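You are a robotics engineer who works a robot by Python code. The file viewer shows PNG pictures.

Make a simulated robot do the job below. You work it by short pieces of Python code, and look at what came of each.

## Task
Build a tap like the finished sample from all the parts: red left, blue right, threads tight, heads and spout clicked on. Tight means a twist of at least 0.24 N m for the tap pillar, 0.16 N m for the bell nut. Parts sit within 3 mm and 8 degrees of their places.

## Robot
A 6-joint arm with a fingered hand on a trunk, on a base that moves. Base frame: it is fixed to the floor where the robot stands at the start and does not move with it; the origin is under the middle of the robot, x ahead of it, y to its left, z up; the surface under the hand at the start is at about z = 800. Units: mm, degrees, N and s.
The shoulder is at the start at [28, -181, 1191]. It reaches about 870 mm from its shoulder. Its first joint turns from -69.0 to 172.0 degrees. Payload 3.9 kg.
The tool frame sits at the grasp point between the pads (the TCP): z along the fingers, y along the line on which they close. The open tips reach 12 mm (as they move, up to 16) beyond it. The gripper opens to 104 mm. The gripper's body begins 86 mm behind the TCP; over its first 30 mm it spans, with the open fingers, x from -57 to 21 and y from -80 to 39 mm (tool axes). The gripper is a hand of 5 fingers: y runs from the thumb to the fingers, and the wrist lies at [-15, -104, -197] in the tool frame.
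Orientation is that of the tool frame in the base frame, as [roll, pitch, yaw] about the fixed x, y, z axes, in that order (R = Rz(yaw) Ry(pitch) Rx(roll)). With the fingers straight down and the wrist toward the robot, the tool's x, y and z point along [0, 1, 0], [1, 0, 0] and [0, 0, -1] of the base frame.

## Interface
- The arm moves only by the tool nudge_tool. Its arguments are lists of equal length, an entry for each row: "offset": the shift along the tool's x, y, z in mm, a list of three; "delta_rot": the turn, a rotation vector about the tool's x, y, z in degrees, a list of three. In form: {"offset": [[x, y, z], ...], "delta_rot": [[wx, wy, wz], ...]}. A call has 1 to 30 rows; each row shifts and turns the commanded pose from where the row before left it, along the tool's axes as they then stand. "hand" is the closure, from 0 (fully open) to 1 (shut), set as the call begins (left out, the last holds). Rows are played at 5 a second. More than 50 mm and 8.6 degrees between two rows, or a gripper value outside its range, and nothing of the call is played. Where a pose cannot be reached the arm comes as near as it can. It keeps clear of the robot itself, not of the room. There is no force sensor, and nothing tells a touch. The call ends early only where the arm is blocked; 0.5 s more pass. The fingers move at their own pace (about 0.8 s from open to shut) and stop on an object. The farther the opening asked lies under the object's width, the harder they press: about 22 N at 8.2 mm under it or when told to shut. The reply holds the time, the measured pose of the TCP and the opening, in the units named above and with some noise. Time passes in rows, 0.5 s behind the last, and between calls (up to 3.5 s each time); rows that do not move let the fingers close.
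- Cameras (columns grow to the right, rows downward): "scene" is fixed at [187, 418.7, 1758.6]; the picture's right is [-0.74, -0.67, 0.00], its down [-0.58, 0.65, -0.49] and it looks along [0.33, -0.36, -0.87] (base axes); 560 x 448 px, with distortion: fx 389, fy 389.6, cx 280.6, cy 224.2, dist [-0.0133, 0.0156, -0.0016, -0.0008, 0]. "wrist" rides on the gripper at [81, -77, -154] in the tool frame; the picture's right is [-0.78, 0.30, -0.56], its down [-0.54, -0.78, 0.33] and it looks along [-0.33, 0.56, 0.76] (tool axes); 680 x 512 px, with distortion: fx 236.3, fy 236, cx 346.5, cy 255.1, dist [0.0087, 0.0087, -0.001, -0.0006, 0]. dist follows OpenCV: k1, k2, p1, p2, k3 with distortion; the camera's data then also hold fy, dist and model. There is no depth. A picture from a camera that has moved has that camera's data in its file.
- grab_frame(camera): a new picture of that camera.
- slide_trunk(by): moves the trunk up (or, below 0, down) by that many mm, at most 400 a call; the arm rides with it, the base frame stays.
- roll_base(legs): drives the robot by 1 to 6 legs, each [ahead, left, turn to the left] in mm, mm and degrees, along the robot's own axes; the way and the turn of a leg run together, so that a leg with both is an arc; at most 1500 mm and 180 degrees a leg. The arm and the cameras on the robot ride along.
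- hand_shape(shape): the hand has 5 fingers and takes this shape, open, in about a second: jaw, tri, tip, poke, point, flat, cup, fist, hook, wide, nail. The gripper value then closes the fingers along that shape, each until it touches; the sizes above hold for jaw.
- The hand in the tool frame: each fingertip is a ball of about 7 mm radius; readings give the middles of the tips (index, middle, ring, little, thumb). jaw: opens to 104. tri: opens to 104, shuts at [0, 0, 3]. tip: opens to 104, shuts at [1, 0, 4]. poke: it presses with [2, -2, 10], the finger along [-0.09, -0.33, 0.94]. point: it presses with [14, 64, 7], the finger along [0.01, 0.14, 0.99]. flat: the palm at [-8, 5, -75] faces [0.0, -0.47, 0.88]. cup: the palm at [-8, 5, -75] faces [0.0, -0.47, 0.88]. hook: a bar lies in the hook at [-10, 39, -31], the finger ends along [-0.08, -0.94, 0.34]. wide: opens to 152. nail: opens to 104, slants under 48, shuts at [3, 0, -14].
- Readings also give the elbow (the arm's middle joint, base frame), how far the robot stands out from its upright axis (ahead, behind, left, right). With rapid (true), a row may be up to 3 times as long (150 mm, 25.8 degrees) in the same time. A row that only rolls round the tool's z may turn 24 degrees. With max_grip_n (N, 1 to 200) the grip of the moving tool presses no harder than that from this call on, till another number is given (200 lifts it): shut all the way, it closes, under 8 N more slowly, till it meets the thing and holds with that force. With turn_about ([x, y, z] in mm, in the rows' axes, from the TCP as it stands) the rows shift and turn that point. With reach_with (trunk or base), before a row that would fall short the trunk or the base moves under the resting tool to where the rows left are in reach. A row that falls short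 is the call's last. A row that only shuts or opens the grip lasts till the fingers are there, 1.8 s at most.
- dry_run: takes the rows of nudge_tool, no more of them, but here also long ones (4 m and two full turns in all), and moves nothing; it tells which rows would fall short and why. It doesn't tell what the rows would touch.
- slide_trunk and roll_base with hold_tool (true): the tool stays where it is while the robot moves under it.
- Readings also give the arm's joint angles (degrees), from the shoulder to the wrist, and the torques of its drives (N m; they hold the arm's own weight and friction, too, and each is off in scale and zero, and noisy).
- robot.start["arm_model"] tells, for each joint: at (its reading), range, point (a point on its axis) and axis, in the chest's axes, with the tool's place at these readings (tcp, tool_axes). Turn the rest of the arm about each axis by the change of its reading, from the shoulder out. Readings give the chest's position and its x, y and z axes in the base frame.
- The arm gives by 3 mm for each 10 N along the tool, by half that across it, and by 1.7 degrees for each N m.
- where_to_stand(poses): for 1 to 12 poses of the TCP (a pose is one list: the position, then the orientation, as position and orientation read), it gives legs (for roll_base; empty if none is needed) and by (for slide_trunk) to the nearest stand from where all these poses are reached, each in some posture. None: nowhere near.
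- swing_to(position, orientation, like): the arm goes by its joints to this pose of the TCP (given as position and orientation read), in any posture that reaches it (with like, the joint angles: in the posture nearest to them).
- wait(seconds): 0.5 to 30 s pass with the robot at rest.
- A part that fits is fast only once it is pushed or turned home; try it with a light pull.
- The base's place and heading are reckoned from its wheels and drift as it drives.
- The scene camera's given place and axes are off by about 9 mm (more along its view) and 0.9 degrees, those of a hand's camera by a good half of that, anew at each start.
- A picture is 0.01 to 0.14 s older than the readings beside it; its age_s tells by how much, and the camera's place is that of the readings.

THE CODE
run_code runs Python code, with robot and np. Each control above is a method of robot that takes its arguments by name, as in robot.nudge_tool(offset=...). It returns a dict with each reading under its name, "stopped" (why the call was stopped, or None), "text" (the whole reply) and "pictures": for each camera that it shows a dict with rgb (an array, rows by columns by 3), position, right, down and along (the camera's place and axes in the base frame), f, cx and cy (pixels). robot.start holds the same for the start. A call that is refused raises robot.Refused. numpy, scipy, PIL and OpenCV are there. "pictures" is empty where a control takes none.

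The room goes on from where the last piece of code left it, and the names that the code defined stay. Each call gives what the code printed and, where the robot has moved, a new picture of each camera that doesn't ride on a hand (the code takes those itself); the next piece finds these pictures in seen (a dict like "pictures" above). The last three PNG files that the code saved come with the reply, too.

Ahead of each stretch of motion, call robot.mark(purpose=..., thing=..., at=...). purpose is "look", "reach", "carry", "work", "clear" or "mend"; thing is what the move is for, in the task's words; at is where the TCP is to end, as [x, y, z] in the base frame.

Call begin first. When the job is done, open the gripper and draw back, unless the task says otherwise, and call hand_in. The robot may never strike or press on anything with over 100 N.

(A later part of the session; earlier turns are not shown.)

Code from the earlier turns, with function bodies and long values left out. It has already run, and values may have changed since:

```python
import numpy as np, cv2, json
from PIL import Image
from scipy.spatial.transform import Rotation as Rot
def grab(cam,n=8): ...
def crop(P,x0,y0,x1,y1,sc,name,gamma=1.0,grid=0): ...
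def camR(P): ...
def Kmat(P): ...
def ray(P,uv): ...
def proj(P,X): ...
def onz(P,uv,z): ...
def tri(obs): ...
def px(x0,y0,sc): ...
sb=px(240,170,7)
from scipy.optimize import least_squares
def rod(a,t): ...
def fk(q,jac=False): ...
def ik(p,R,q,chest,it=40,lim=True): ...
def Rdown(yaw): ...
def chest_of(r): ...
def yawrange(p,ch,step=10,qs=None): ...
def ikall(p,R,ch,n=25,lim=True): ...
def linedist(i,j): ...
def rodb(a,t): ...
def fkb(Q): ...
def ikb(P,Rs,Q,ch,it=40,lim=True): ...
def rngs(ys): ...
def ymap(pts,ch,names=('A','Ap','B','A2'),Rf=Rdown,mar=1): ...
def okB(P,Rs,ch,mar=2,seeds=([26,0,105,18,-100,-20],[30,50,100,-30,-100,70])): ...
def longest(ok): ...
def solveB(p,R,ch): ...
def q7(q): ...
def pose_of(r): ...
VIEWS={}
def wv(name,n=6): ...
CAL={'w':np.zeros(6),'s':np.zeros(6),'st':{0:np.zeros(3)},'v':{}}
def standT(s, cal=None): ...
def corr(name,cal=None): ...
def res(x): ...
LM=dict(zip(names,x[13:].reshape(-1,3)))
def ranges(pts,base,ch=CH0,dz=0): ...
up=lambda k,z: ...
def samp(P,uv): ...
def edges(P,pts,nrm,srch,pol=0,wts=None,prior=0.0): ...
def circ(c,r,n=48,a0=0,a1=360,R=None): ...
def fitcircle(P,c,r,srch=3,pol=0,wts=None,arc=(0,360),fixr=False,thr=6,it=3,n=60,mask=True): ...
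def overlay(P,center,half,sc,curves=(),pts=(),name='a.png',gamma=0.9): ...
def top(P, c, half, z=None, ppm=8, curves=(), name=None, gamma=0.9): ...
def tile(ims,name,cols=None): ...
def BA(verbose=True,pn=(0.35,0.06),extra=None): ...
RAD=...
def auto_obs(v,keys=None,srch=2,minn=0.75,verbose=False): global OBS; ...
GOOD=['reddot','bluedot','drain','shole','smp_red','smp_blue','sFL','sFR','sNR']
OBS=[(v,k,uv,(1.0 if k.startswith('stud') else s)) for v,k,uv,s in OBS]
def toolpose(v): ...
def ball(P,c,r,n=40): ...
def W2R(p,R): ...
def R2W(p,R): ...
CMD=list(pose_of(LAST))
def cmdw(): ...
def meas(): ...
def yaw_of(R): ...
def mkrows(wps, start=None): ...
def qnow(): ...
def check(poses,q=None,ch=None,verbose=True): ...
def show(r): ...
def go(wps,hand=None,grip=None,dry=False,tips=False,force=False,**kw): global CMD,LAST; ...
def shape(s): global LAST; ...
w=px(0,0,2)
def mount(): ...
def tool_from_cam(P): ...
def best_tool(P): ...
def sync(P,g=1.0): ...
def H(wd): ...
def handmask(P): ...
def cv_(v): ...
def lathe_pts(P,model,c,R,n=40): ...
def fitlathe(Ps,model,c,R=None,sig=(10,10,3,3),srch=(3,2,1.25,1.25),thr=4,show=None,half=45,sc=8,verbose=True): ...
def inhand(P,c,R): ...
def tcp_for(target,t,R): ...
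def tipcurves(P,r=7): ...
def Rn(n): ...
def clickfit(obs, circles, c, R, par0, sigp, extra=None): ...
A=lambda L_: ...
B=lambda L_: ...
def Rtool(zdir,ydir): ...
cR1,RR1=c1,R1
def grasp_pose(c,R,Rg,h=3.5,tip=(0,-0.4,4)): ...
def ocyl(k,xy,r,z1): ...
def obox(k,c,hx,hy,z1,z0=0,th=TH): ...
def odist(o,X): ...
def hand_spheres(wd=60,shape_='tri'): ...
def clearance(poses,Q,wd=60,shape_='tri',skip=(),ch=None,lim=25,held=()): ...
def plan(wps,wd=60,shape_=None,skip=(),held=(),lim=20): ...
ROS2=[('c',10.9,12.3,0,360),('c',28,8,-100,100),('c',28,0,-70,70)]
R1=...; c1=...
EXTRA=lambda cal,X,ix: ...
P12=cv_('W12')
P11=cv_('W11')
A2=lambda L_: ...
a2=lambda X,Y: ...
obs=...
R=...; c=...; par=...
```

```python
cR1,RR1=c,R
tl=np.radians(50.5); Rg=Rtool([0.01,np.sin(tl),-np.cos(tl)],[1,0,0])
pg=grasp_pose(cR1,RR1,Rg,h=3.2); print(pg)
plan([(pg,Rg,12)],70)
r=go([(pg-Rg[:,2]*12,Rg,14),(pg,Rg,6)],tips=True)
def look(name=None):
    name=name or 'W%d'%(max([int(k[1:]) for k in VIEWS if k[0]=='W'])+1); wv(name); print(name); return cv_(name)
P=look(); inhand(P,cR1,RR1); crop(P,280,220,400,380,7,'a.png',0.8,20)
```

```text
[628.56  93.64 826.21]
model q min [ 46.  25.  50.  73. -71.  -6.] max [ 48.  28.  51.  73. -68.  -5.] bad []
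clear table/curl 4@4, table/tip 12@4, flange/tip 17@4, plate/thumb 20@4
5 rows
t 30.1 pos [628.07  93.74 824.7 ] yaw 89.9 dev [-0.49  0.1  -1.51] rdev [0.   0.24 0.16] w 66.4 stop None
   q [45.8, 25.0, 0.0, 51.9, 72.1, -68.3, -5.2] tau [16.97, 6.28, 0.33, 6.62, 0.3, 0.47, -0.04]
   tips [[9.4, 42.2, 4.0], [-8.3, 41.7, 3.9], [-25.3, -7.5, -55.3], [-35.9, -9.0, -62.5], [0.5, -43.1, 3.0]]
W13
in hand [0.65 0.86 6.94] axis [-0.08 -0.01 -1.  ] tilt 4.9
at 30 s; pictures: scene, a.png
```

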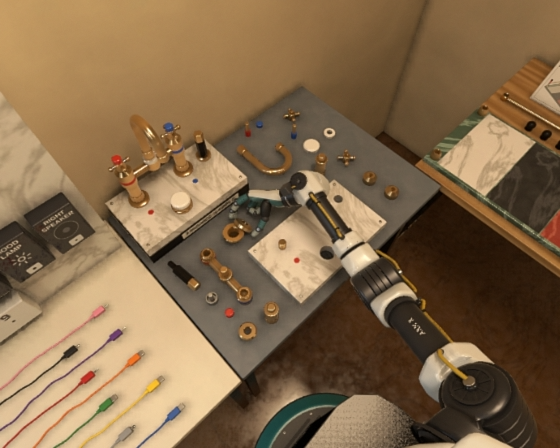

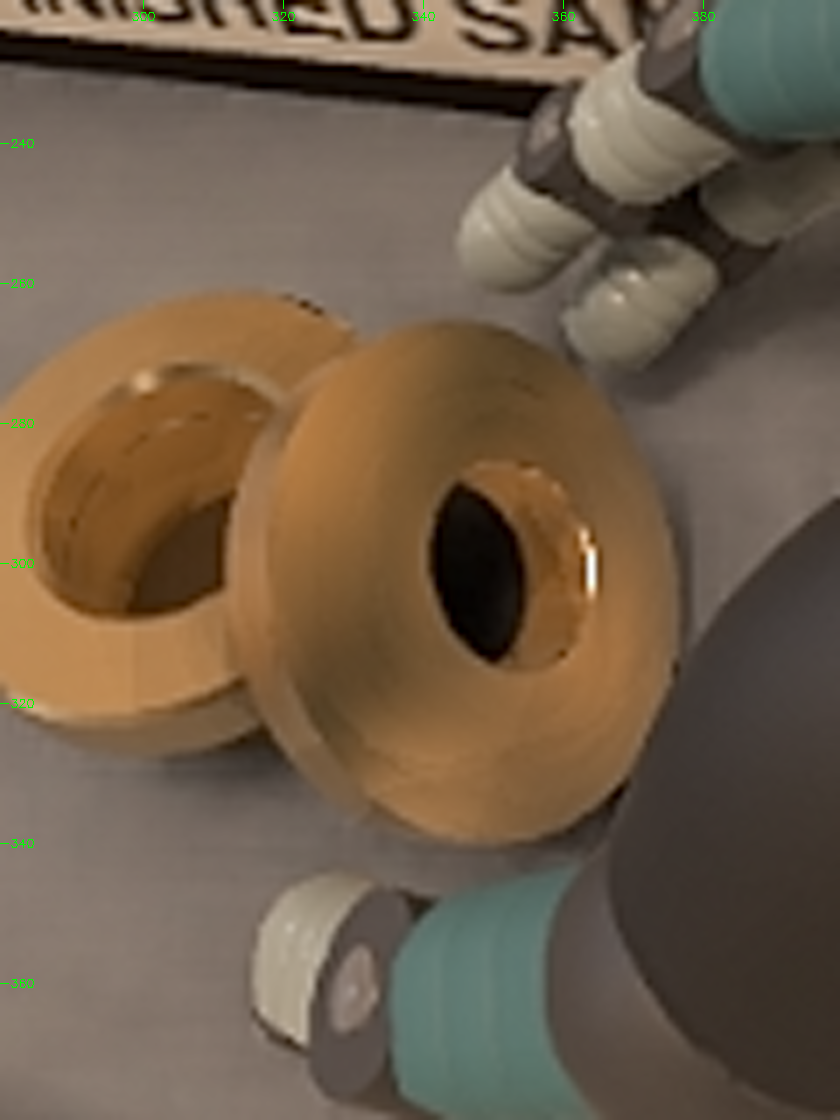

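```python
ROS=[('c',11.0,12.2,0,360),('c',28,8.2,0,360),('c',28,0.3,-70,70),('c',10.8,0,130,230)]
c,R=fitlathe([P],ROS,cR1,RR1,sig=(2,2,2,2)); t13,_=inhand(P,c,R)
r=go([(None,4)],hand=1,grip=15,tips=True)
P=look(); a=crop(P,290,235,400,375,5,None,0.8,20); c,R=fitlathe([P],ROS,c,R,sig=(2,2,2,3)); t,ax=inhand(P,c,R); Rh=P['tw'][1].T@R
r=go([(pg+[0,-8,12],Rg,5)],tips=True)
P=look(); b=crop(P,290,235,400,375,5,None,0.8,20); c,R=fitlathe([P],ROS,P['tw'][0]+P['tw'][1]@t,P['tw'][1]@Rh,sig=(2,2,2,3),show='b.png'); t,ax=inhand(P,c,R); Rh=P['tw'][1].T@R
tile([a,b],'a.png')
```

```text
fit c [626.64  98.13 822.46] tilt [-2.19 -1.33] sd [0.31 0.25 0.52 0.5  0.96] rms 0.21 inl 55/60
in hand [ 0.35 -0.73  5.59] axis [-0.05 -0.02 -1.  ] tilt 2.9
t 32.1 pos [628.17  94.04 824.4 ] yaw 90.0 dev [-0.38  0.4  -1.81] rdev [0.   0.24 0.26] w 46.8 stop None
   q [45.8, 25.0, 0.0, 51.9, 72.1, -68.3, -5.2] tau [17.48, 6.71, 0.33, 6.59, 0.47, 0.4, -0.07]
   tips [[9.1, 30.4, 4.4], [-8.7, 31.2, 4.4], [-25.2, -7.1, -61.6], [-35.7, -8.2, -68.3], [-0.2, -31.8, 2.6]]
W14
fit c [628.    96.63 820.91] tilt [-2.21  0.34] sd [0.43 0.33 0.65 0.8  1.35] rms 0.27 inl 45/51
in hand [-1.68  0.5   4.86] axis [-0.01 -0.01 -1.  ] tilt 1.0
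t 33.2 pos [626.76  86.44 838.9 ] yaw 90.0 dev [-1.8   0.8   0.69] rdev [0.   0.24 0.26] w 46.6 stop None
   q [45.9, 26.0, 0.0, 53.4, 72.3, -69.4, -3.8] tau [18.08, 7.51, 0.28, 6.9, 0.42, 0.42, -0.01]
   tips [[9.1, 30.4, 4.4], [-8.7, 31.2, 4.4], [-25.1, -4.3, -65.6], [-36.8, -3.9, -70.9], [-0.2, -31.8, 2.6]]
W15
fit c [628.06  89.16 833.45] tilt [-1.67  1.98] sd [0.39 0.28 0.68 0.68 1.12] rms 0.30 inl 43/50
in hand [-2.17 -0.09  4.47] axis [ 0.02  0.01 -1.  ] tilt 1.3
at 33 s; pictures: scene, b.png, a.png
```

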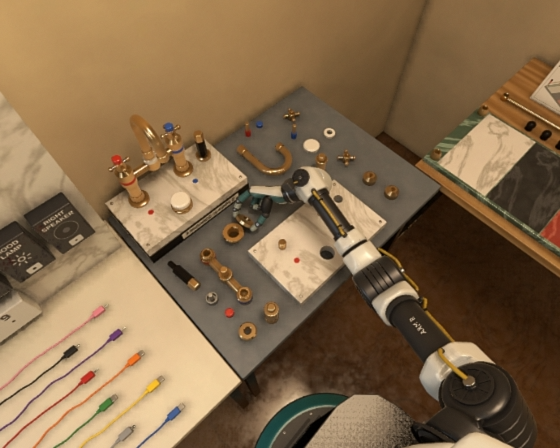

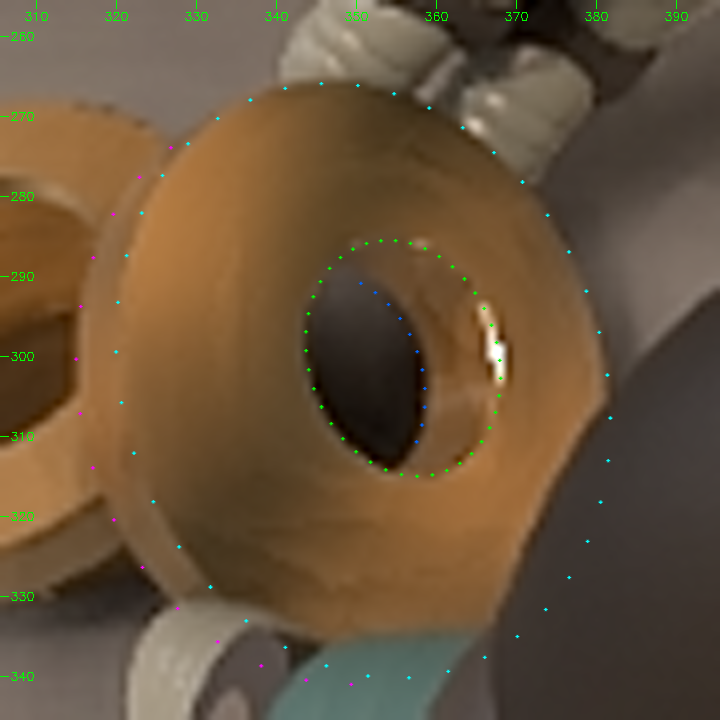

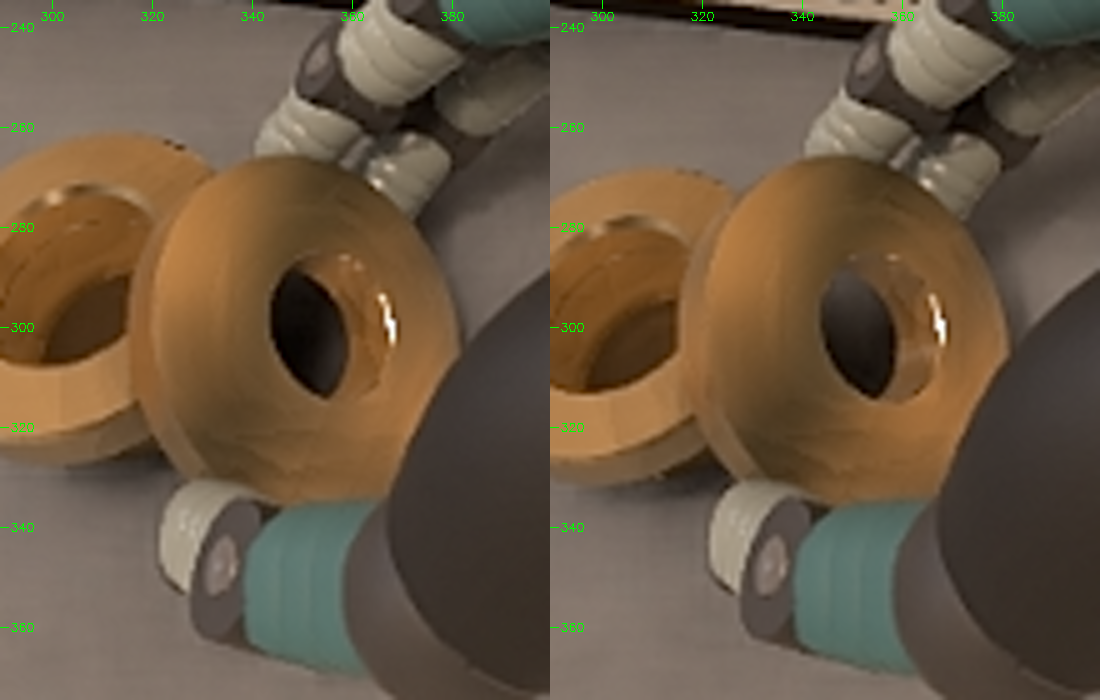

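```python
def Rlevel(ax_tool,yaw):
    # tool orientation near fingers-down at this yaw that makes the held axis (tool frame) point straight up
    R=Rdown(yaw); a=R@ax_tool; v=np.cross(a,[0,0,1.]); s=np.linalg.norm(v)
    return R if s<1e-9 else rod(v/s,np.arctan2(s,a[2]))@R
def markw(purpose,thing,p): robot.mark(purpose=purpose,thing=thing,at=W2R(p,np.eye(3))[0].round().tolist())
tH,aH,RH=t,ax,Rh
Rp=Rdown(80); pt=tcp_for(LM['studL']+[0,0,48],tH,Rp)
mid=Rot.from_matrix([Rg,Rp]).mean().as_matrix()
wps=[(pg+[-8,-18,40],Rg,15),((565,70,900),mid,25,7),(pt,Rp,22,7)]
plan(wps,56)
markw('carry','base ring for the left pillar',LM['studL']-[0,0,15])
r=go(wps,tips=True)
P=look(); crop(P,0,0,680,512,2,'a.png',0.9,40)
c,R=fitlathe([P],ROS,P['tw'][0]+P['tw'][1]@tH,P['tw'][1]@RH,sig=(2,2,2,3),show='b.png',half=60); t,ax=inhand(P,c,R)
```

```text
model q min [ 26.  15.  54.   8. -99.  -3.] max [ 46.  30. 114.  74. -70.  21.] bad []
clear 
11 rows
t 35.9 pos [497.74  77.44 909.7 ] yaw 80.1 dev [-2.63  1.92 -0.45] rdev [ 0.1  -0.02  0.07] w 46.4 stop None
   q [26.3, 13.8, 0.0, 114.2, 7.5, -99.9, 12.7] tau [13.66, 4.87, 0.29, 5.45, -0.71, 0.74, -0.07]
   tips [[9.1, 30.4, 4.4], [-8.7, 31.2, 4.4], [-25.1, -4.3, -65.6], [-36.8, -3.9, -70.9], [-0.2, -31.8, 2.6]]
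W16
fit c [498.71  76.29 905.95] tilt [-0.93 -2.76] sd [0.29 0.35 0.54 0.53 0.7 ] rms 0.16 inl 54/57
in hand [-2.08  0.71  4.58] axis [ 0.03 -0.04 -1.  ] tilt 3.0
at 36 s; pictures: scene, a.png, b.png
```

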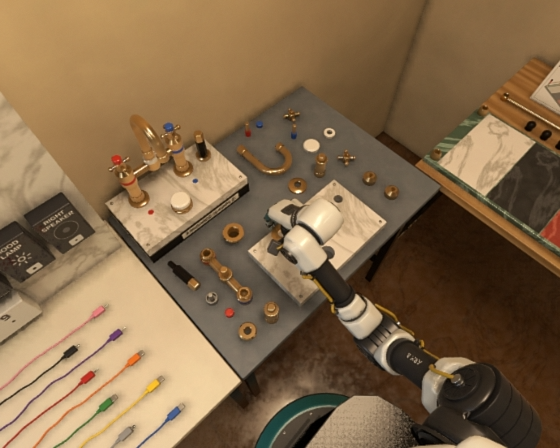

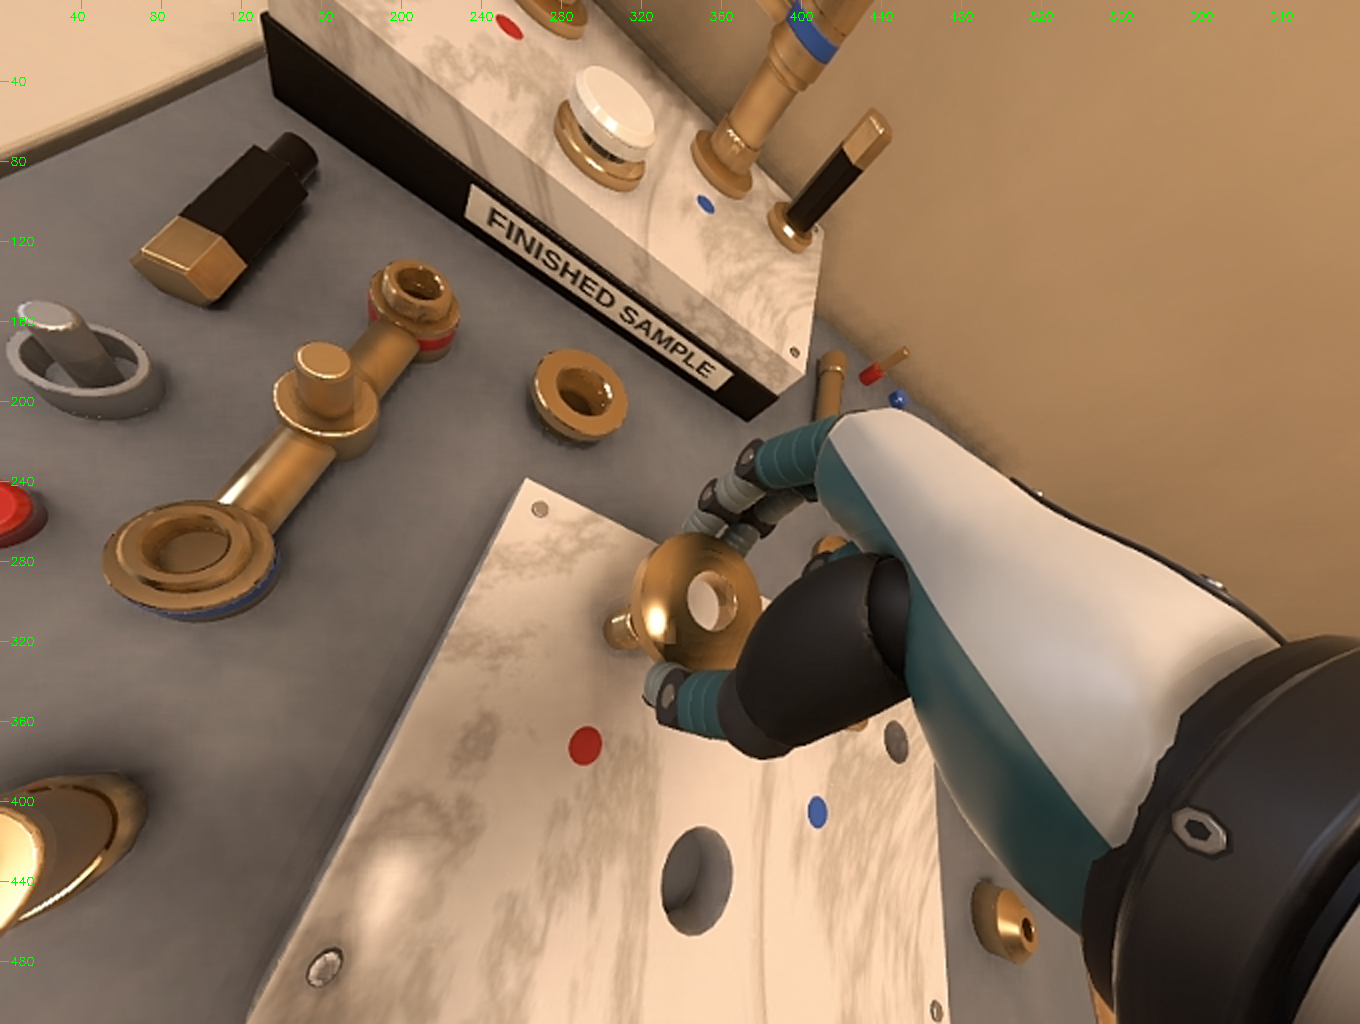

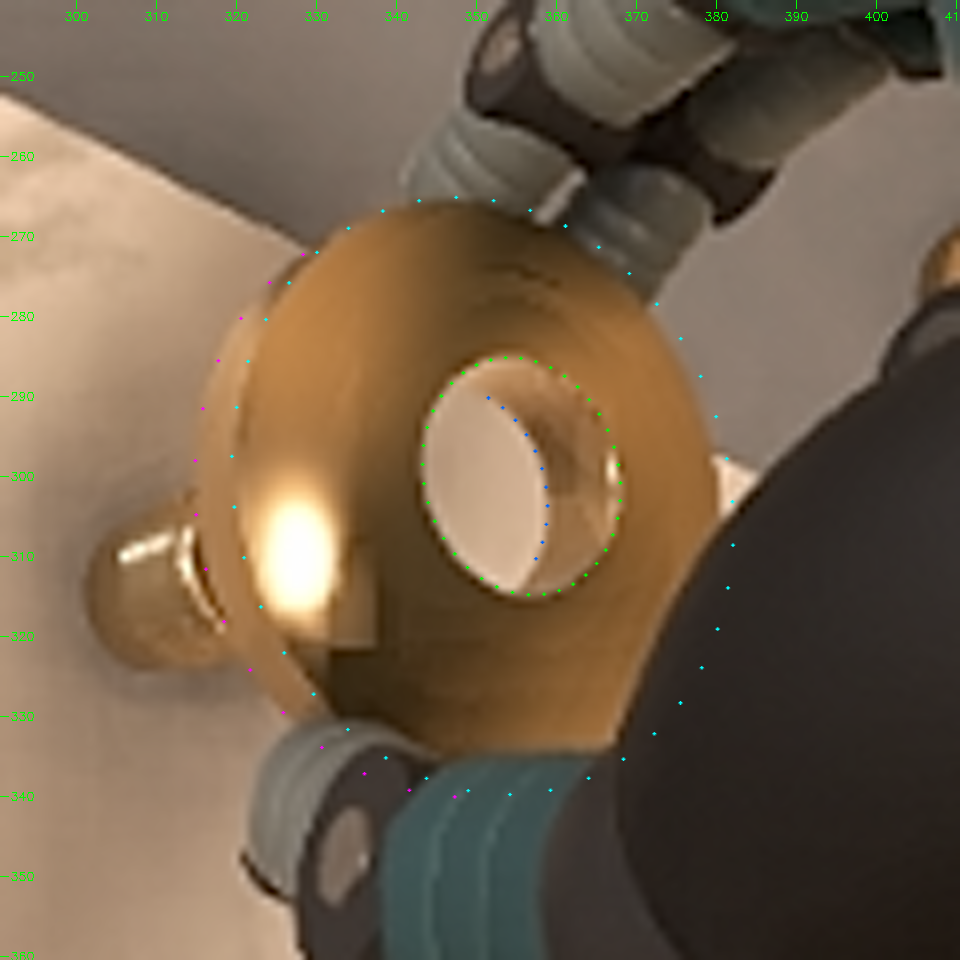

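```python
LM['sNL']=onz(P,w(325,967),LM['sFL'][2]); RAD['sNL']=4.75; GOOD.append('sNL')
OBS.append(('S0','sNL',sb(427,883),0.5)); OBS.append(('W16','sNL',w(325,967),0.5)); OBS.append(('W16','cFL',w(526,478),0.5));OBS.append(('W16','sNR',w(936,1011),0.6))
print(auto_obs('W16',srch=3,verbose=True))
so=BA(extra=EXTRA)
STUD=[('c',9.0,26.5,0,360),('s',10,2,24,(1,-1)),('c',10,0,-75,75)]
ZP=np.mean([LM[k][2] for k in ('reddot','bluedot','drain','shole')]); print(ZP)
for k,vs in (('studL',['W0','W1','W3','W11']),('studR',['W0','W1','W4'])):
    for v in vs: fitlathe([cv_(v)],STUD,np.r_[LM[k][:2],ZP],sig=(3,3,0.01,0.01))
    c,R=fitlathe([cv_(v) for v in vs],STUD,np.r_[LM[k][:2],ZP],sig=(3,3,0.01,0.01),show='a.png' if k=='studL' else 'b.png',half=28,sc=10); LM[k+'0']=c
# nominal positions from the dots
ey=(LM['reddot']-LM['bluedot']);ey[2]=0;print(np.linalg.norm(ey));ey/=np.linalg.norm(ey);ex=np.cross(ey,[0,0,1.]);print(np.degrees(np.arctan2(ex[1],ex[0])))
o=(LM['reddot']+LM['bluedot'])/2
for k in ('studL0','studR0','drain','shole','sFL','sFR','sNR','sNL','cFL','cFR','cNR'): print(k,(LM[k]-o)@ex,(LM[k]-o)@ey)
```

```text
W16 reddot [0.18 0.08 0.  ] 7.97 0.11 1.0
W16 bluedot [0.47 0.02 0.  ] 7.88 0.11 1.0
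W16 drain [0.35 0.25 0.  ] 20.44 0.15 1.0
W16 shole [0.62 0.92 0.  ] 13.32 0.16 1.0
W16 smp_red [-1.02  0.69  0.  ] 7.8 0.12 1.0
W16 smp_blue [-0.81  0.86  0.  ] 7.66 0.11 1.0
W16 sFL [-0.02  0.3   0.  ] 4.51 0.17 1.0
['reddot', 'bluedot', 'drain', 'shole', 'smp_red', 'smp_blue', 'sFL']
w [-1.35  0.15  6.95  0.08 -0.22  0.03] [0.5  0.43 0.53 0.06 0.06 0.07]
s [ -3.73 -13.92  -8.28   0.05  -0.09  -0.64] [2.78 2.88 1.96 0.15 0.14 0.1 ]
st {1: array([ -2.58, -10.94,  -0.15])} cost 113.7 206
reddot [445.36  76.58 830.81] [0.65 0.69 0.59]
studL [499.94  73.31 857.61] [0.8  0.91 1.07]
studR [490.33 -76.1  857.61] [0.79 1.06 1.07]
drain [400.41   4.43 830.7 ] [0.57 0.64 0.6 ]
shole [ 485.38 -149.2   830.71] [0.44 0.49 0.59]
spacing 149.7199099277266
830.7842582640061
fit c [499.95  73.   830.78] tilt [-0. -0.] sd [0.13 0.13 0.01 0.01 0.01] rms 0.23 inl 41/51
fit c [500.13  73.43 830.78] tilt [-0.  0.] sd [0.11 0.18 0.01 0.01 0.01] rms 0.30 inl 41/47
fit c [500.63  73.8  830.78] tilt [0. 0.] sd [0.08 0.09 0.01 0.01 0.01] rms 0.34 inl 30/39
fit c [501.19  72.25 830.78] tilt [ 0. -0.] sd [0.12 0.14 0.01 0.01 0.01] rms 0.36 inl 44/49
fit c [500.46  73.47 830.78] tilt [0. 0.] sd [0.06 0.08 0.01 0.01 0.01] rms 0.44 inl 109/149
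fit c [490.14 -76.61 830.78] tilt [-0. -0.] sd [0.17 0.15 0.01 0.01 0.01] rms 0.21 inl 39/44
fit c [490.29 -76.37 830.78] tilt [-0.  0.] sd [0.1  0.13 0.01 0.01 0.01] rms 0.32 inl 46/50
fit c [489.34 -77.67 830.78] tilt [0. 0.] sd [0.15 0.2  0.01 0.01 0.01] rms 0.50 inl 32/41
fit c [490.22 -76.58 830.78] tilt [-0. -0.] sd [0.08 0.09 0.01 0.01 0.01] rms 0.35 inl 94/113
149.99001896331237
-3.7915195240259902
studL0 55.18501062464915 75.53742872943916
studR0 54.89177157153226 -74.86313784770346
drain -40.08239327769001 0.030068672289065006
shole 54.866330153207365 -147.64452178393245
sFL 96.9042643392151 137.18350109154193
sFR 96.71057241182929 -176.62219898097223
sNR -77.08820931034957 -176.9827638922843
sNL -77.18477634706603 136.85186938916416
cFL 109.84878013257968 149.77813811606904
cFR 109.82573945914335 -189.52947916656078
cNR -90.23235610938428 -189.93424379264314
at 36 s; pictures: a.png, b.png
```

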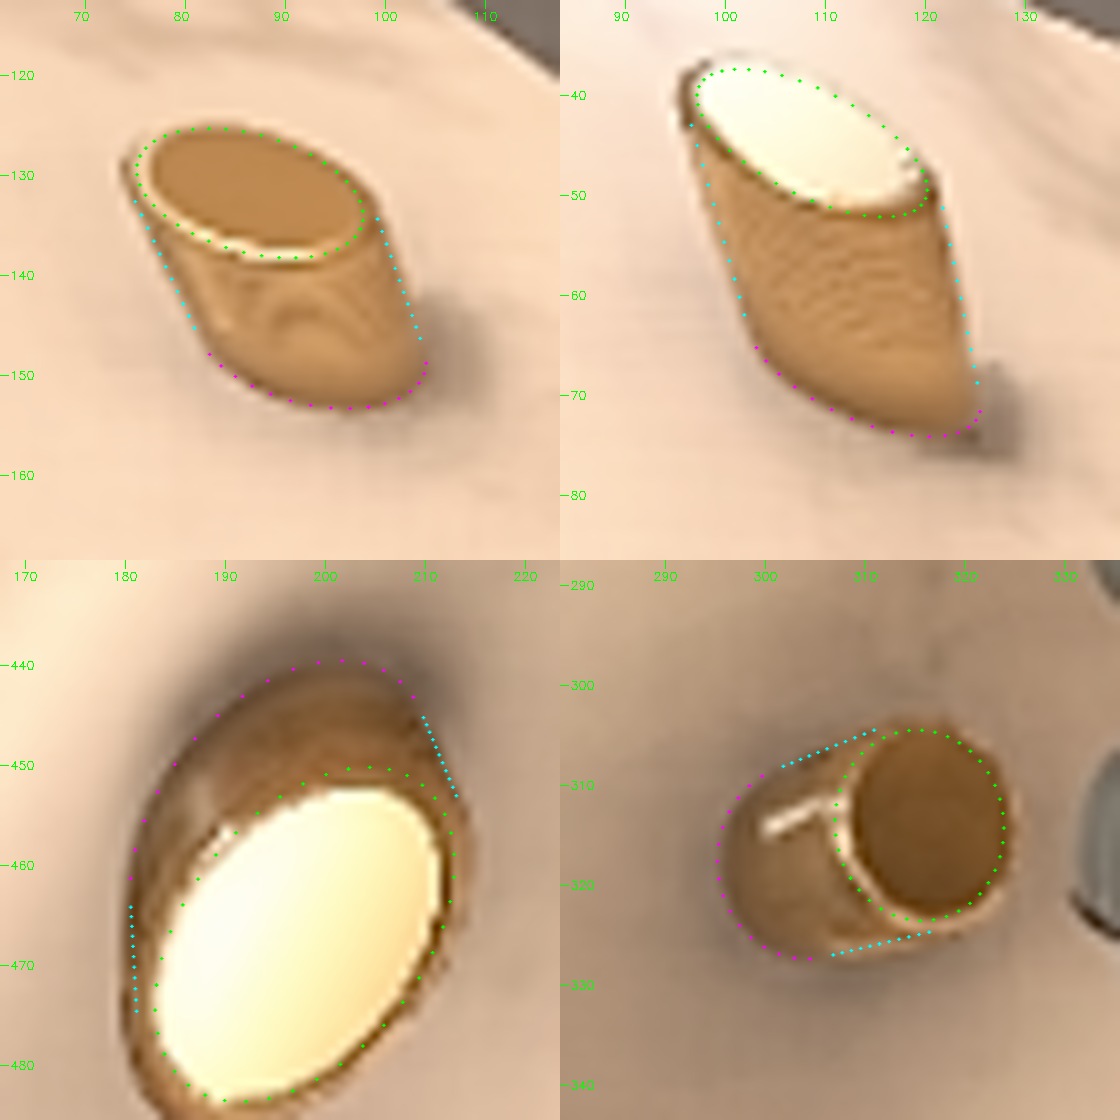

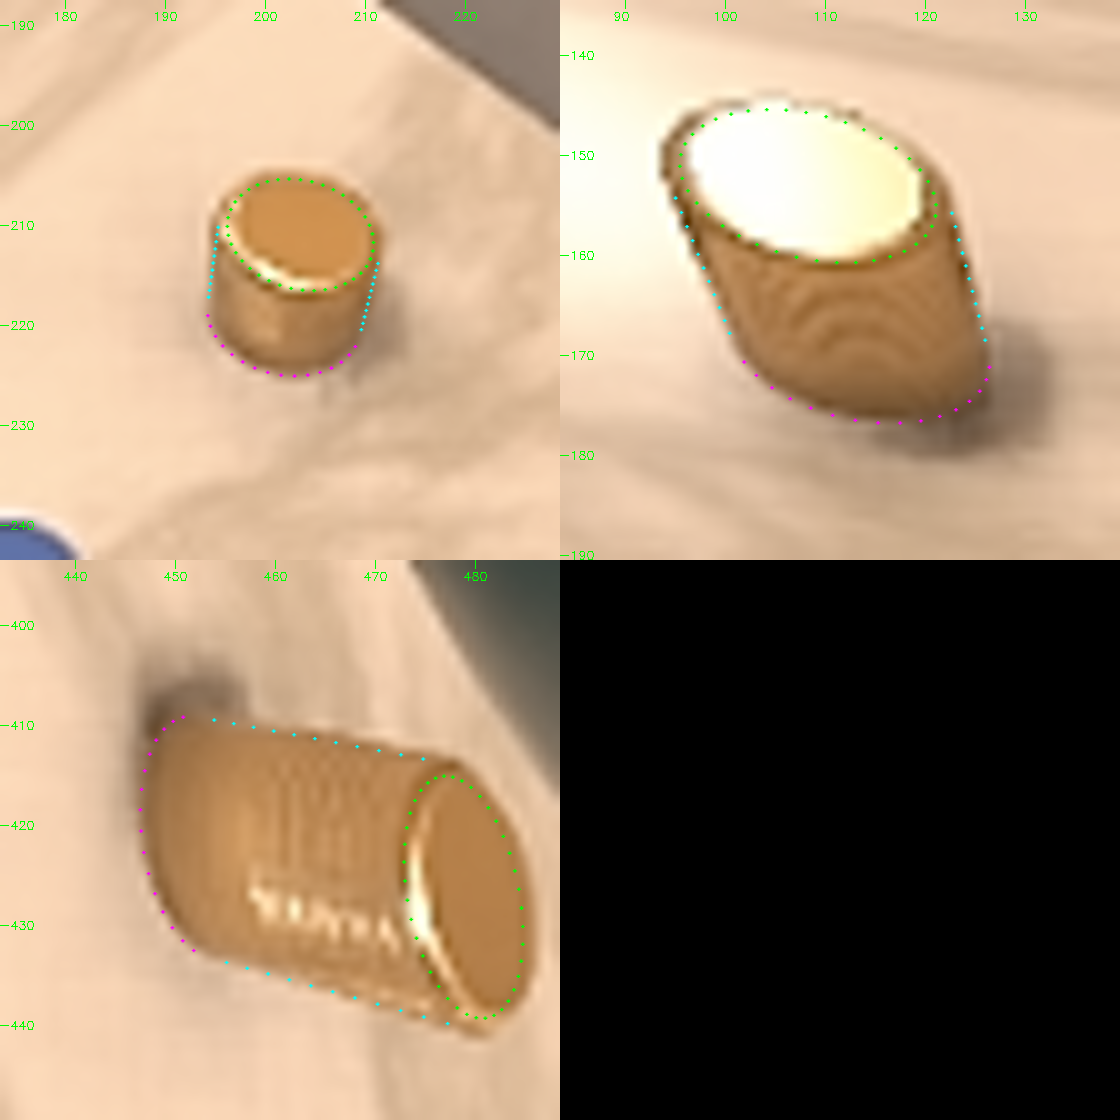

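```python
nomxy={'reddot':(0,75),'bluedot':(0,-75),'drain':(-40,0),'sFL':(97,137),'sFR':(97,-177),'sNR':(-77,-177),'sNL':(-77,137),'cFL':(110,150),'cFR':(110,-190),'cNR':(-90,-190)}
wt=np.array([3,3,3,1,1,1,1,.5,.5,.5])
def f(x):
    R=rod(np.array([0,0,1.]),x[2])[:2,:2]; return np.concatenate([(x[:2]+R@np.array(v)-LM[k][:2])*w_ for (k,v),w_ in zip(nomxy.items(),wt)])
x=least_squares(f,[440,0,-0.06]).x; PO=np.array([x[0],x[1],ZP]); PR=rod(np.array([0,0,1.]),x[2]); PYAW=np.degrees(x[2]); print(PO,PYAW)
def PL(x,y,z=0): return PO+PR@np.array([x,y,z],float)
def toPL(p): return PR.T@(np.array(p)-PO)
SL,SR,DR,SH=PL(55,75),PL(55,-75),PL(-40,0),PL(55,-147.6); print(SL,SR,DR,SH)
FEAT={'reddot':('c',PL(0,75),7.9),'bluedot':('c',PL(0,-75),7.9),'drain':('c',DR,20.4),'shole':('c',SH,13.3),
 'smp_red':('c',LM['smp_red'].copy(),7.8),'smp_blue':('c',LM['smp_blue'].copy(),7.8),
 'eF':('l',PL(110,150),PL(110,-190)),'eR':('l',PL(110,-190),PL(-90,-190)),'eN':('l',PL(-90,-190),PL(-90,150)),'eL':('l',PL(-90,150),PL(110,150))}
for k in ('sFL','sFR','sNR','sNL'): FEAT[k]=('c',PL(*nomxy[k],0.5),4.6)
def featpts():
    Xs=[];Ts=[];Os=[];Ks=[]
    for k,f in FEAT.items():
        if f[0]=='c':
            n=32 if f[2]>6 else 12; a=np.linspace(0,2*np.pi,n,endpoint=False); O=np.c_[np.cos(a),np.sin(a),0*a]; X=f[1]+O*f[2]; T=np.c_[-np.sin(a),np.cos(a),0*a]
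        else:
            d=f[2]-f[1]; n=int(np.linalg.norm(d)/7); t=np.linspace(0.02,0.98,n)[:,None]; X=f[1]+t*d; T=np.tile(d/np.linalg.norm(d),(n,1)); O=np.cross([0,0,1.],T)
        Xs.append(X);Ts.append(T);Os.append(O);Ks+=[k]*n
    return np.concatenate(Xs),np.concatenate(Ts),np.concatenate(Os),np.array(Ks)
def localize(v,stand=False,show=None,srch=(3,2,1.25),verbose=True,pn=(0.6,0.1)):
    X,T,O,Ks=featpts(); s=VIEWS[v]['stand']; st0=CAL['st'][s].copy(); x=np.zeros(9); CAL['v'][v]=np.zeros(6); isl=np.array([k[0]=='e' for k in Ks])
    def mk(x): return corr(v,{'w':CAL['w'],'s':CAL['s'],'st':{s:st0+x[6:]*stand},'v':{v:x[:6]}})
    msk=cv_(v)['mask']; sg=np.array([pn[0]]*3+[pn[1]]*3+[20,20,2.])
    for sr in srch:
        P=mk(x); fr=((X-P['position'])@P['along'])>0.35*np.linalg.norm(X-P['position'],axis=1); uv=proj(P,X); tg=proj(P,X+.1*T)-uv; ou=proj(P,X+.1*O)-uv
        nr=np.c_[tg[:,1],-tg[:,0]];nr/=np.linalg.norm(nr,axis=1)[:,None]; nr*=np.where((ou*nr).sum(1)>=0,1,-1)[:,None]
        uv=np.clip(uv,-50,900)
        e1,s1=edges(P,uv,nr,sr,1,prior=0.3); e2,s2=edges(P,uv,nr,sr,-1,prior=0.3); e=np.where(isl[:,None],e2,e1); stg=np.where(isl,s2,s1)
        ok=fr&(stg>10)&(msk[np.clip(uv[:,1].astype(int),0,511),np.clip(uv[:,0].astype(int),0,679)]==0)
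        rs=lambda x:((proj(mk(x),X[ok])-e[ok])*nr[ok]).sum(1)
        def f(x):
            r=rs(x)/(0.25*max(1,sr/2)); return np.r_[np.sign(r)*np.sqrt(np.log1p(r*r))*0.5,x/sg]
        so=least_squares(f,x); x=so.x
    CAL['v'][v]=x[:6]; CAL['st'][s]=st0+x[6:]*stand; r=rs(x)
    if verbose: print('loc',v,x[:6],CAL['st'][s] if stand else '','rms %.2f inl %d/%d'%(np.median(np.abs(r))*1.48,(np.abs(r)<.5).sum(),len(r)),[k for k in FEAT if ((Ks[ok]==k)&(np.abs(r)<.5)).sum()>5])
    P=cv_(v)
    if show:
        im=crop(P,0,0,680,512,2,None,0.9,40)
        for a in proj(P,X[ok]): cv2.circle(im,tuple(np.round(((a+.5)*2-.5)*8).astype(int).tolist()),9,(0,255,0),-1,cv2.LINE_AA,3)
        Image.fromarray(im).save(show)
    return P
for v in ('W0','W1','W2','W3','W4','W11','W12'): localize(v)
P=localize('W16',show='a.png')
ROS=[('c',10.95,12.2,0,360),('c',27.7,8.2,0,360),('c',27.7,0.3,-70,70),('c',10.8,0,130,230)]
for v in ('W3','W4'):
    fitlathe([cv_(v)],ROS,[649.3,7.1,800.7],sig=(5,5,5,0.01))
c,R=fitlathe([P],ROS,P['tw'][0]+P['tw'][1]@tH,P['tw'][1]@RH,sig=(3,3,3,3)); tH,aH=inhand(P,c,R); RH=P['tw'][1].T@R; print('ring - stud',c-SL, 'tool',P['tw'][0],cmdw()[0])
```

```text
[440.35   1.78 830.78] -3.785116377054582
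[500.18  72.98 830.78] [490.28 -76.69 830.78] [400.44   4.42 830.78] [ 485.49 -149.13  830.78]
loc W0 [ 0.54 -0.46 -0.17 -0.01  0.    0.05]  rms 0.12 inl 271/277 ['reddot', 'bluedot', 'drain', 'shole', 'smp_blue', 'eF', 'eR', 'eN', 'eL', 'sFL', 'sFR', 'sNR']
loc W1 [ 0.29  0.23 -0.31  0.02 -0.07 -0.08]  rms 0.17 inl 194/201 ['reddot', 'bluedot', 'shole', 'smp_blue', 'eF', 'eR', 'eL', 'sFL', 'sFR']
loc W2 [ 0.62 -0.41 -0.37  0.02  0.02  0.03]  rms 0.15 inl 130/130 ['reddot', 'smp_red', 'smp_blue', 'eF', 'eL', 'sFL']
loc W3 [ 0.46  0.36 -0.18 -0.01  0.01 -0.22]  rms 0.14 inl 138/141 ['smp_red', 'smp_blue', 'eF', 'eL', 'sFL', 'sFR']
loc W4 [ 0.48  0.61 -0.13 -0.   -0.05  0.04]  rms 0.19 inl 77/81 ['bluedot', 'smp_blue', 'eF']
loc W11 [-0.64 -0.19  0.69  0.   -0.02 -0.02]  rms 0.16 inl 226/229 ['reddot', 'bluedot', 'drain', 'smp_blue', 'eF', 'eR', 'eN', 'eL', 'sFL', 'sNR']
loc W12 [-0.14  0.46  0.08  0.   -0.01  0.02]  rms 0.14 inl 87/89 ['smp_red', 'smp_blue', 'eF', 'eL', 'sFL']
loc W16 [-0.08  0.03 -0.19 -0.02  0.08  0.07]  rms 0.15 inl 239/243 ['reddot', 'bluedot', 'drain', 'shole', 'smp_red', 'smp_blue', 'eF', 'eR', 'eL', 'sFL', 'sNL']
fit c [648.86   7.8  802.53] tilt [-0. -0.] sd [0.35 0.44 1.06 0.01 0.01] rms 0.13 inl 70/73
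fit c [649.64   7.95 802.69] tilt [-0. -0.] sd [0.08 0.25 0.48 0.01 0.01] rms 0.13 inl 76/81
fit c [498.04  76.91 907.27] tilt [-0.93 -2.63] sd [0.31 0.37 0.58 0.52 0.68] rms 0.17 inl 56/60
in hand [-1.32  0.05  3.46] axis [ 0.03 -0.04 -1.  ] tilt 2.9
ring - stud [-2.14  3.93 76.49] tool [498.23  78.21 910.74] [500.39  75.35 910.15]
at 36 s; pictures: a.png
```

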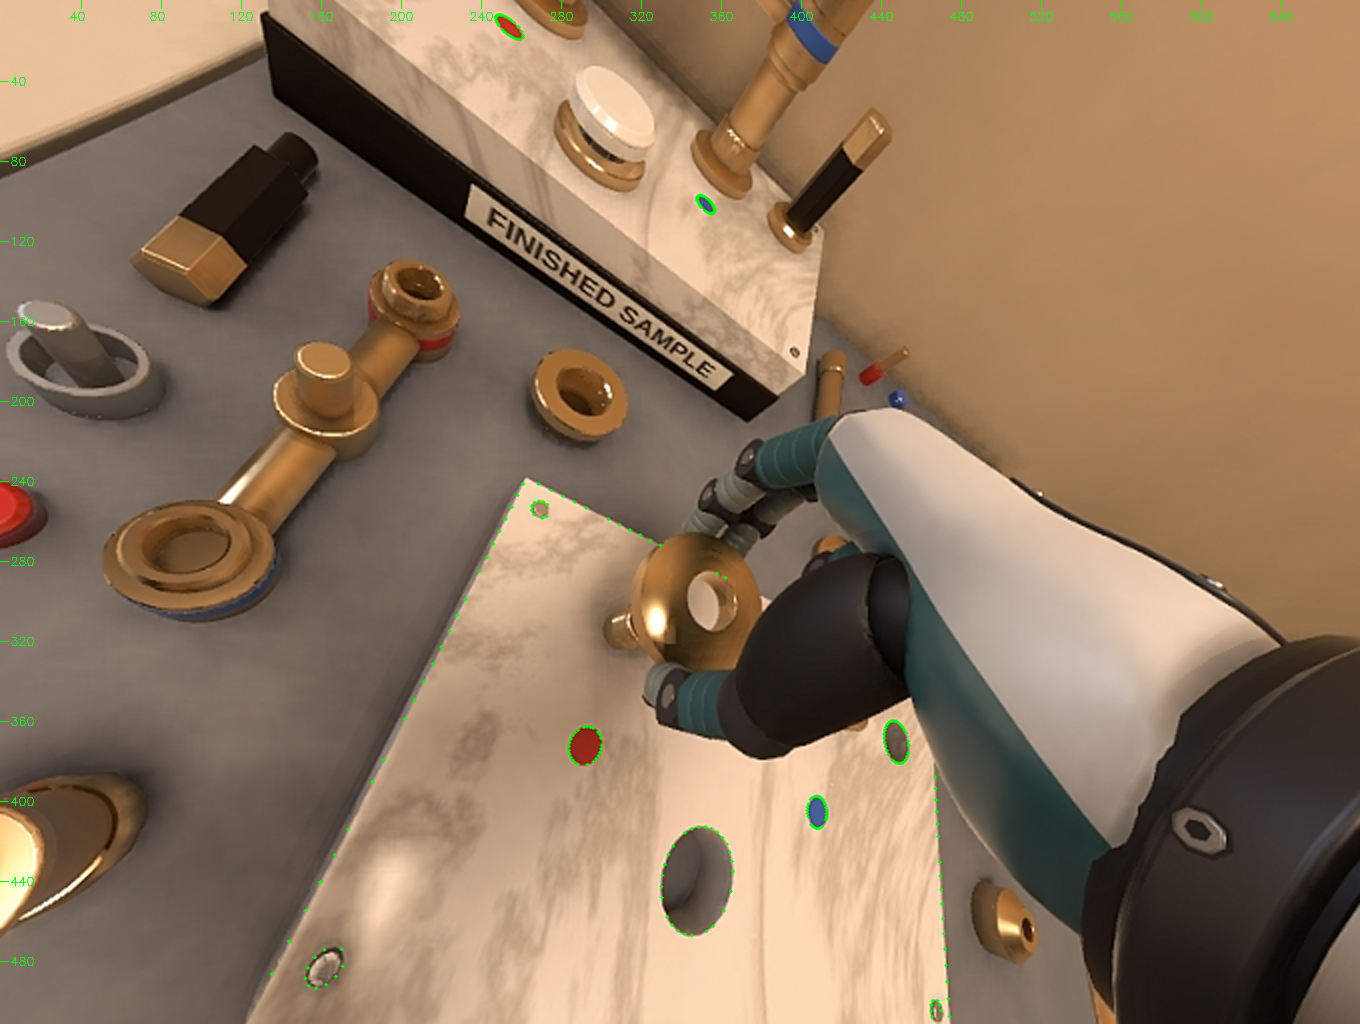

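```python
CMD[0]=CMD[0]+np.array([-1.2,1.2,0])
tH=np.array([-1.7,0.4,4.0]); aH=np.array([0.02,-0.025,-1]);aH/=np.linalg.norm(aH)
Rp=Rlevel(aH,80)
def held(P,t): return P['tw'][0]+P['tw'][1]@t
r=go([(tcp_for(SL+[0.4,-0.7,45],tH,Rp),Rp,16),(tcp_for(SL+[0.4,-0.7,31.5],tH,Rp),Rp,7)])
def lookL(**k):
    P=look(); return localize([v for v in VIEWS if v[0]=='W'][-1],**k)
P=lookL(); print('ring-stud',held(P,tH)-SL)
overlay(P,held(P,tH),45,11,[circ(SL+[0,0,27.5],9),circ(SL+[0,0,26.5],10.2),circ(held(P,tH),10.9)])
```

```text
t 37.1 pos [500.85  73.76 866.2 ] yaw 80.1 dev [ 0.28 -0.17 -0.13] rdev [0.08 0.16 0.17] w 46.4 stop None
   q [22.6, 14.3, 0.0, 109.8, 8.7, -93.1, 13.3] tau [12.67, 4.22, 0.25, 5.86, -0.88, 0.89, -0.05]
W17
loc W17 [-0.2  -0.62  0.03 -0.01 -0.03  0.12]  rms 0.16 inl 154/156 ['reddot', 'bluedot', 'drain', 'smp_blue', 'eF', 'eL', 'sFL']
ring-stud [ 1.19  0.02 30.3 ]
at 37 s; pictures: scene, a.png
```

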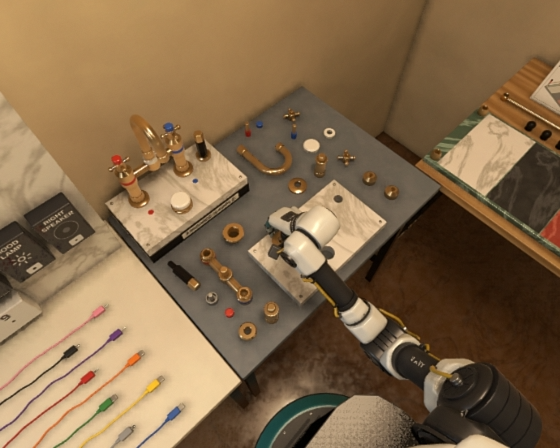

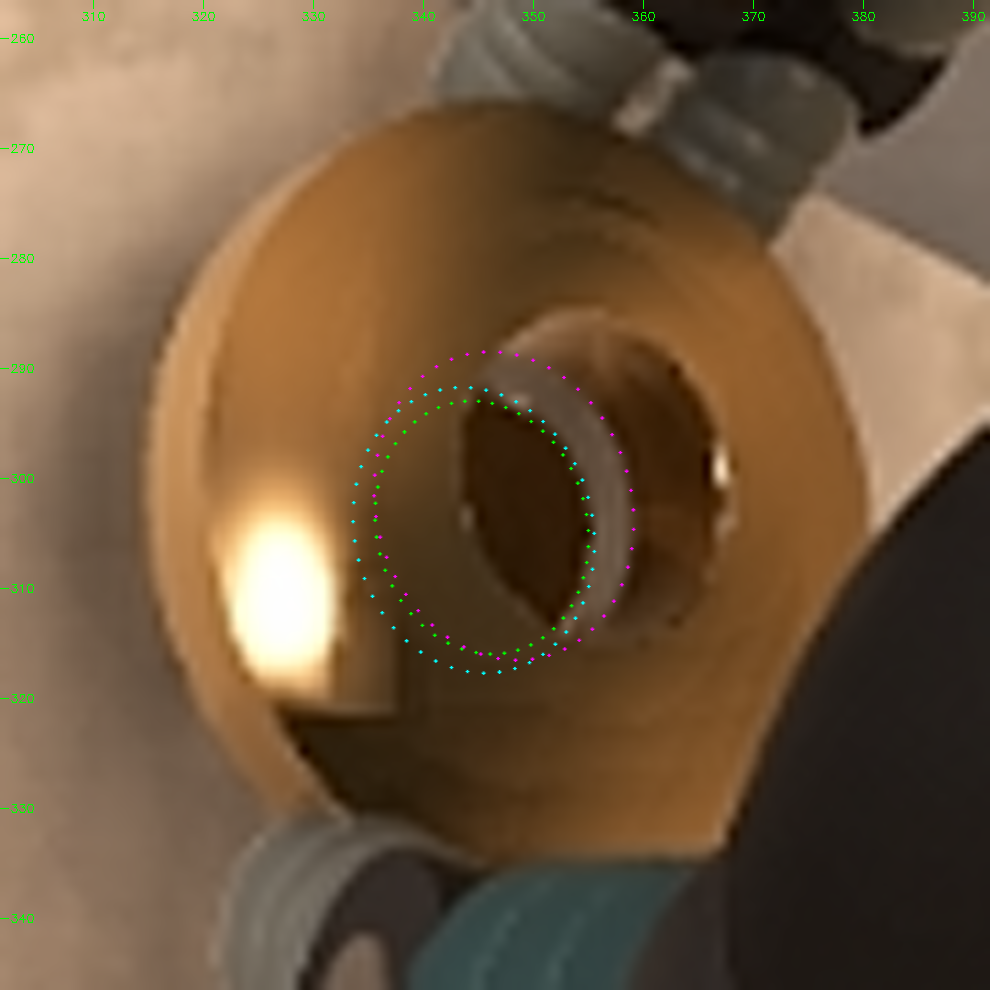

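```python
def rel(d,v=3,R=None,a=8):
    p,Rc=cmdw(); return (p+np.array(d,float),Rc if R is None else R,v,a)
r=go([rel([-1.1,0,-1.5]),rel([-1.1,0,-10],3)])
P=lookL(); print('ring-stud',held(P,tH)-SL)
c,R=fitlathe([P],ROS,held(P,tH),P['tw'][1]@RH,sig=(2,2,2,3),show='a.png'); inhand(P,c,R)
```

```text
t 38.4 pos [500.45  74.36 855.8 ] yaw 80.1 dev [ 0.98  0.43 -0.53] rdev [0.08 0.16 0.17] w 46.5 stop None
   q [21.5, 14.2, 0.0, 109.4, 8.5, -91.6, 13.3] tau [12.52, 4.6, 0.36, 6.11, -0.8, 0.78, -0.02]
W18
loc W18 [-0.25 -0.55 -0.16  0.   -0.04  0.03]  rms 0.18 inl 154/159 ['reddot', 'bluedot', 'drain', 'smp_blue', 'eF', 'eL', 'sFL']
ring-stud [-0.04  0.16 20.92]
fit c [499.43  74.08 851.4 ] tilt [1.18 1.53] sd [0.37 0.42 0.71 0.76 0.91] rms 0.20 inl 39/44
in hand [-0.9  -0.46  4.35] axis [ 0.01 -0.01 -1.  ] tilt 1.0
at 38 s; pictures: scene, a.png
```

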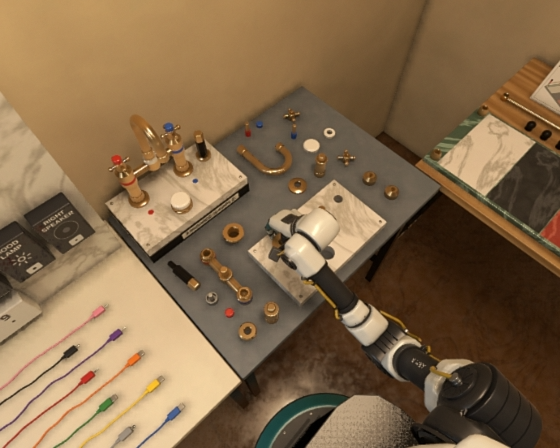

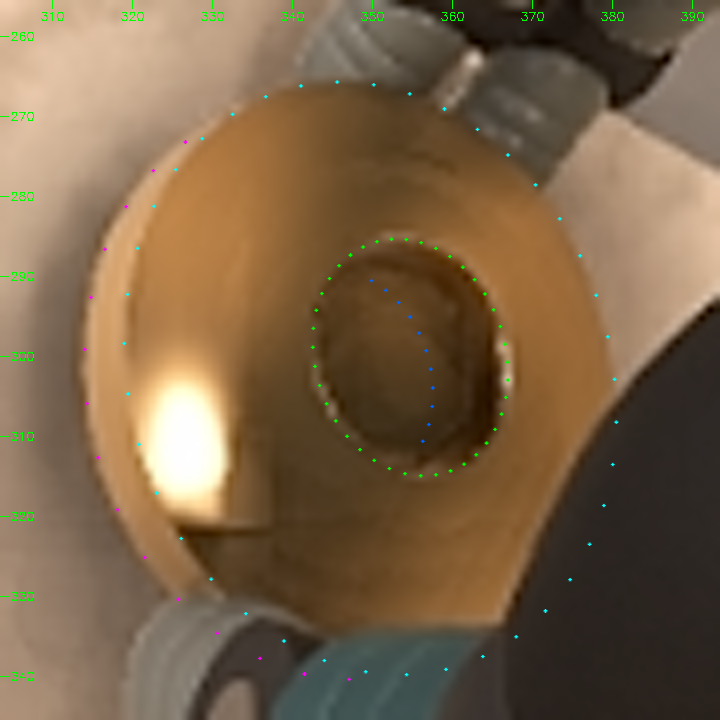

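```python
r=go([rel([0,0,-12.5],4)])
markw('clear','base ring for the left pillar',SL+[20,-30,80])
r=go([(None,2),rel([0,0,22],11),(SL+[35,-50,75],70,25)],hand=H(68),tips=True)
P=lookL()
ROS=[('c',10.95,12.2,0,360),('c',27.9,8.2,0,360),('c',27.9,0.3,-70,70),('c',10.8,0,130,230)]
c,R=fitlathe([P],ROS[1:3],SL,sig=(2,2,2,0.01),show='a.png'); print(c-SL)
ims=[]
for v in ('W7','W8','W9'):
    Pv=cv_(v); c,R=fitlathe([Pv],ROS,held(Pv,np.array([-0.5,-1.5,10.5])),sig=(3,3,3,3)); inhand(Pv,c,R)
    ims.append(overlay(Pv,c,50,5,[circ(c+R[:,2]*z,r_,60,R=R) for r_,z in [(10.9,12.2),(27.9,8.2),(27.9,0)]]+tipcurves(Pv),name=None))
tile(ims,'b.png')
```

```text
t 39.7 pos [500.05  73.56 844.3 ] yaw 80.1 dev [ 0.58 -0.37  0.47] rdev [0.08 0.16 0.17] w 45.5 stop None
   q [20.5, 14.0, 0.0, 108.5, 8.2, -89.7, 13.2] tau [11.98, 4.19, 0.3, 6.57, -0.89, 0.73, -0.02]
t 43.0 pos [535.02  24.46 900.5 ] yaw 70.1 dev [-0.17  1.48 -5.28] rdev [0.07 0.19 0.15] w 69.8 stop None
   q [30.9, 18.0, 0.0, 102.0, 6.0, -93.8, 19.1] tau [13.7, 5.95, 0.24, 5.9, -0.78, 0.82, 0.01]
   tips [[8.3, 41.3, 3.8], [-8.7, 41.0, 4.5], [-24.1, -7.6, -54.7], [-36.3, -8.4, -61.9], [0.8, -41.8, 3.0]]
W19
loc W19 [-0.06  0.14 -0.51 -0.08 -0.01  0.09]  rms 0.15 inl 193/195 ['reddot', 'bluedot', 'drain', 'shole', 'smp_blue', 'eF', 'eR', 'eL', 'sFL']
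fit c [499.95  73.19 830.73] tilt [-0. -0.] sd [0.09 0.13 0.46 0.01 0.01] rms 0.09 inl 31/33
[-0.23  0.21 -0.06]
fit c [651.62   7.9  801.24] tilt [-0.02 -0.12] sd [0.14 0.38 0.5  0.48 0.68] rms 0.16 inl 62/65
in hand [ 0.21 -1.59 10.69] axis [-0.  0. -1.] tilt 0.2
fit c [646.92   8.25 801.2 ] tilt [0.02 0.04] sd [0.19 0.45 0.59 0.57 0.85] rms 0.14 inl 52/53
in hand [ 0.08 -2.61 10.83] axis [ 0.  0. -1.] tilt 0.2
fit c [637.63  11.9  864.18] tilt [-2.23 -1.11] sd [0.18 0.53 0.73 0.52 0.8 ] rms 0.23 inl 50/54
in hand [-0.43 -2.12 11.34] axis [ 0.02 -0.04 -1.  ] tilt 2.5
at 43 s; pictures: scene, a.png, b.png
```

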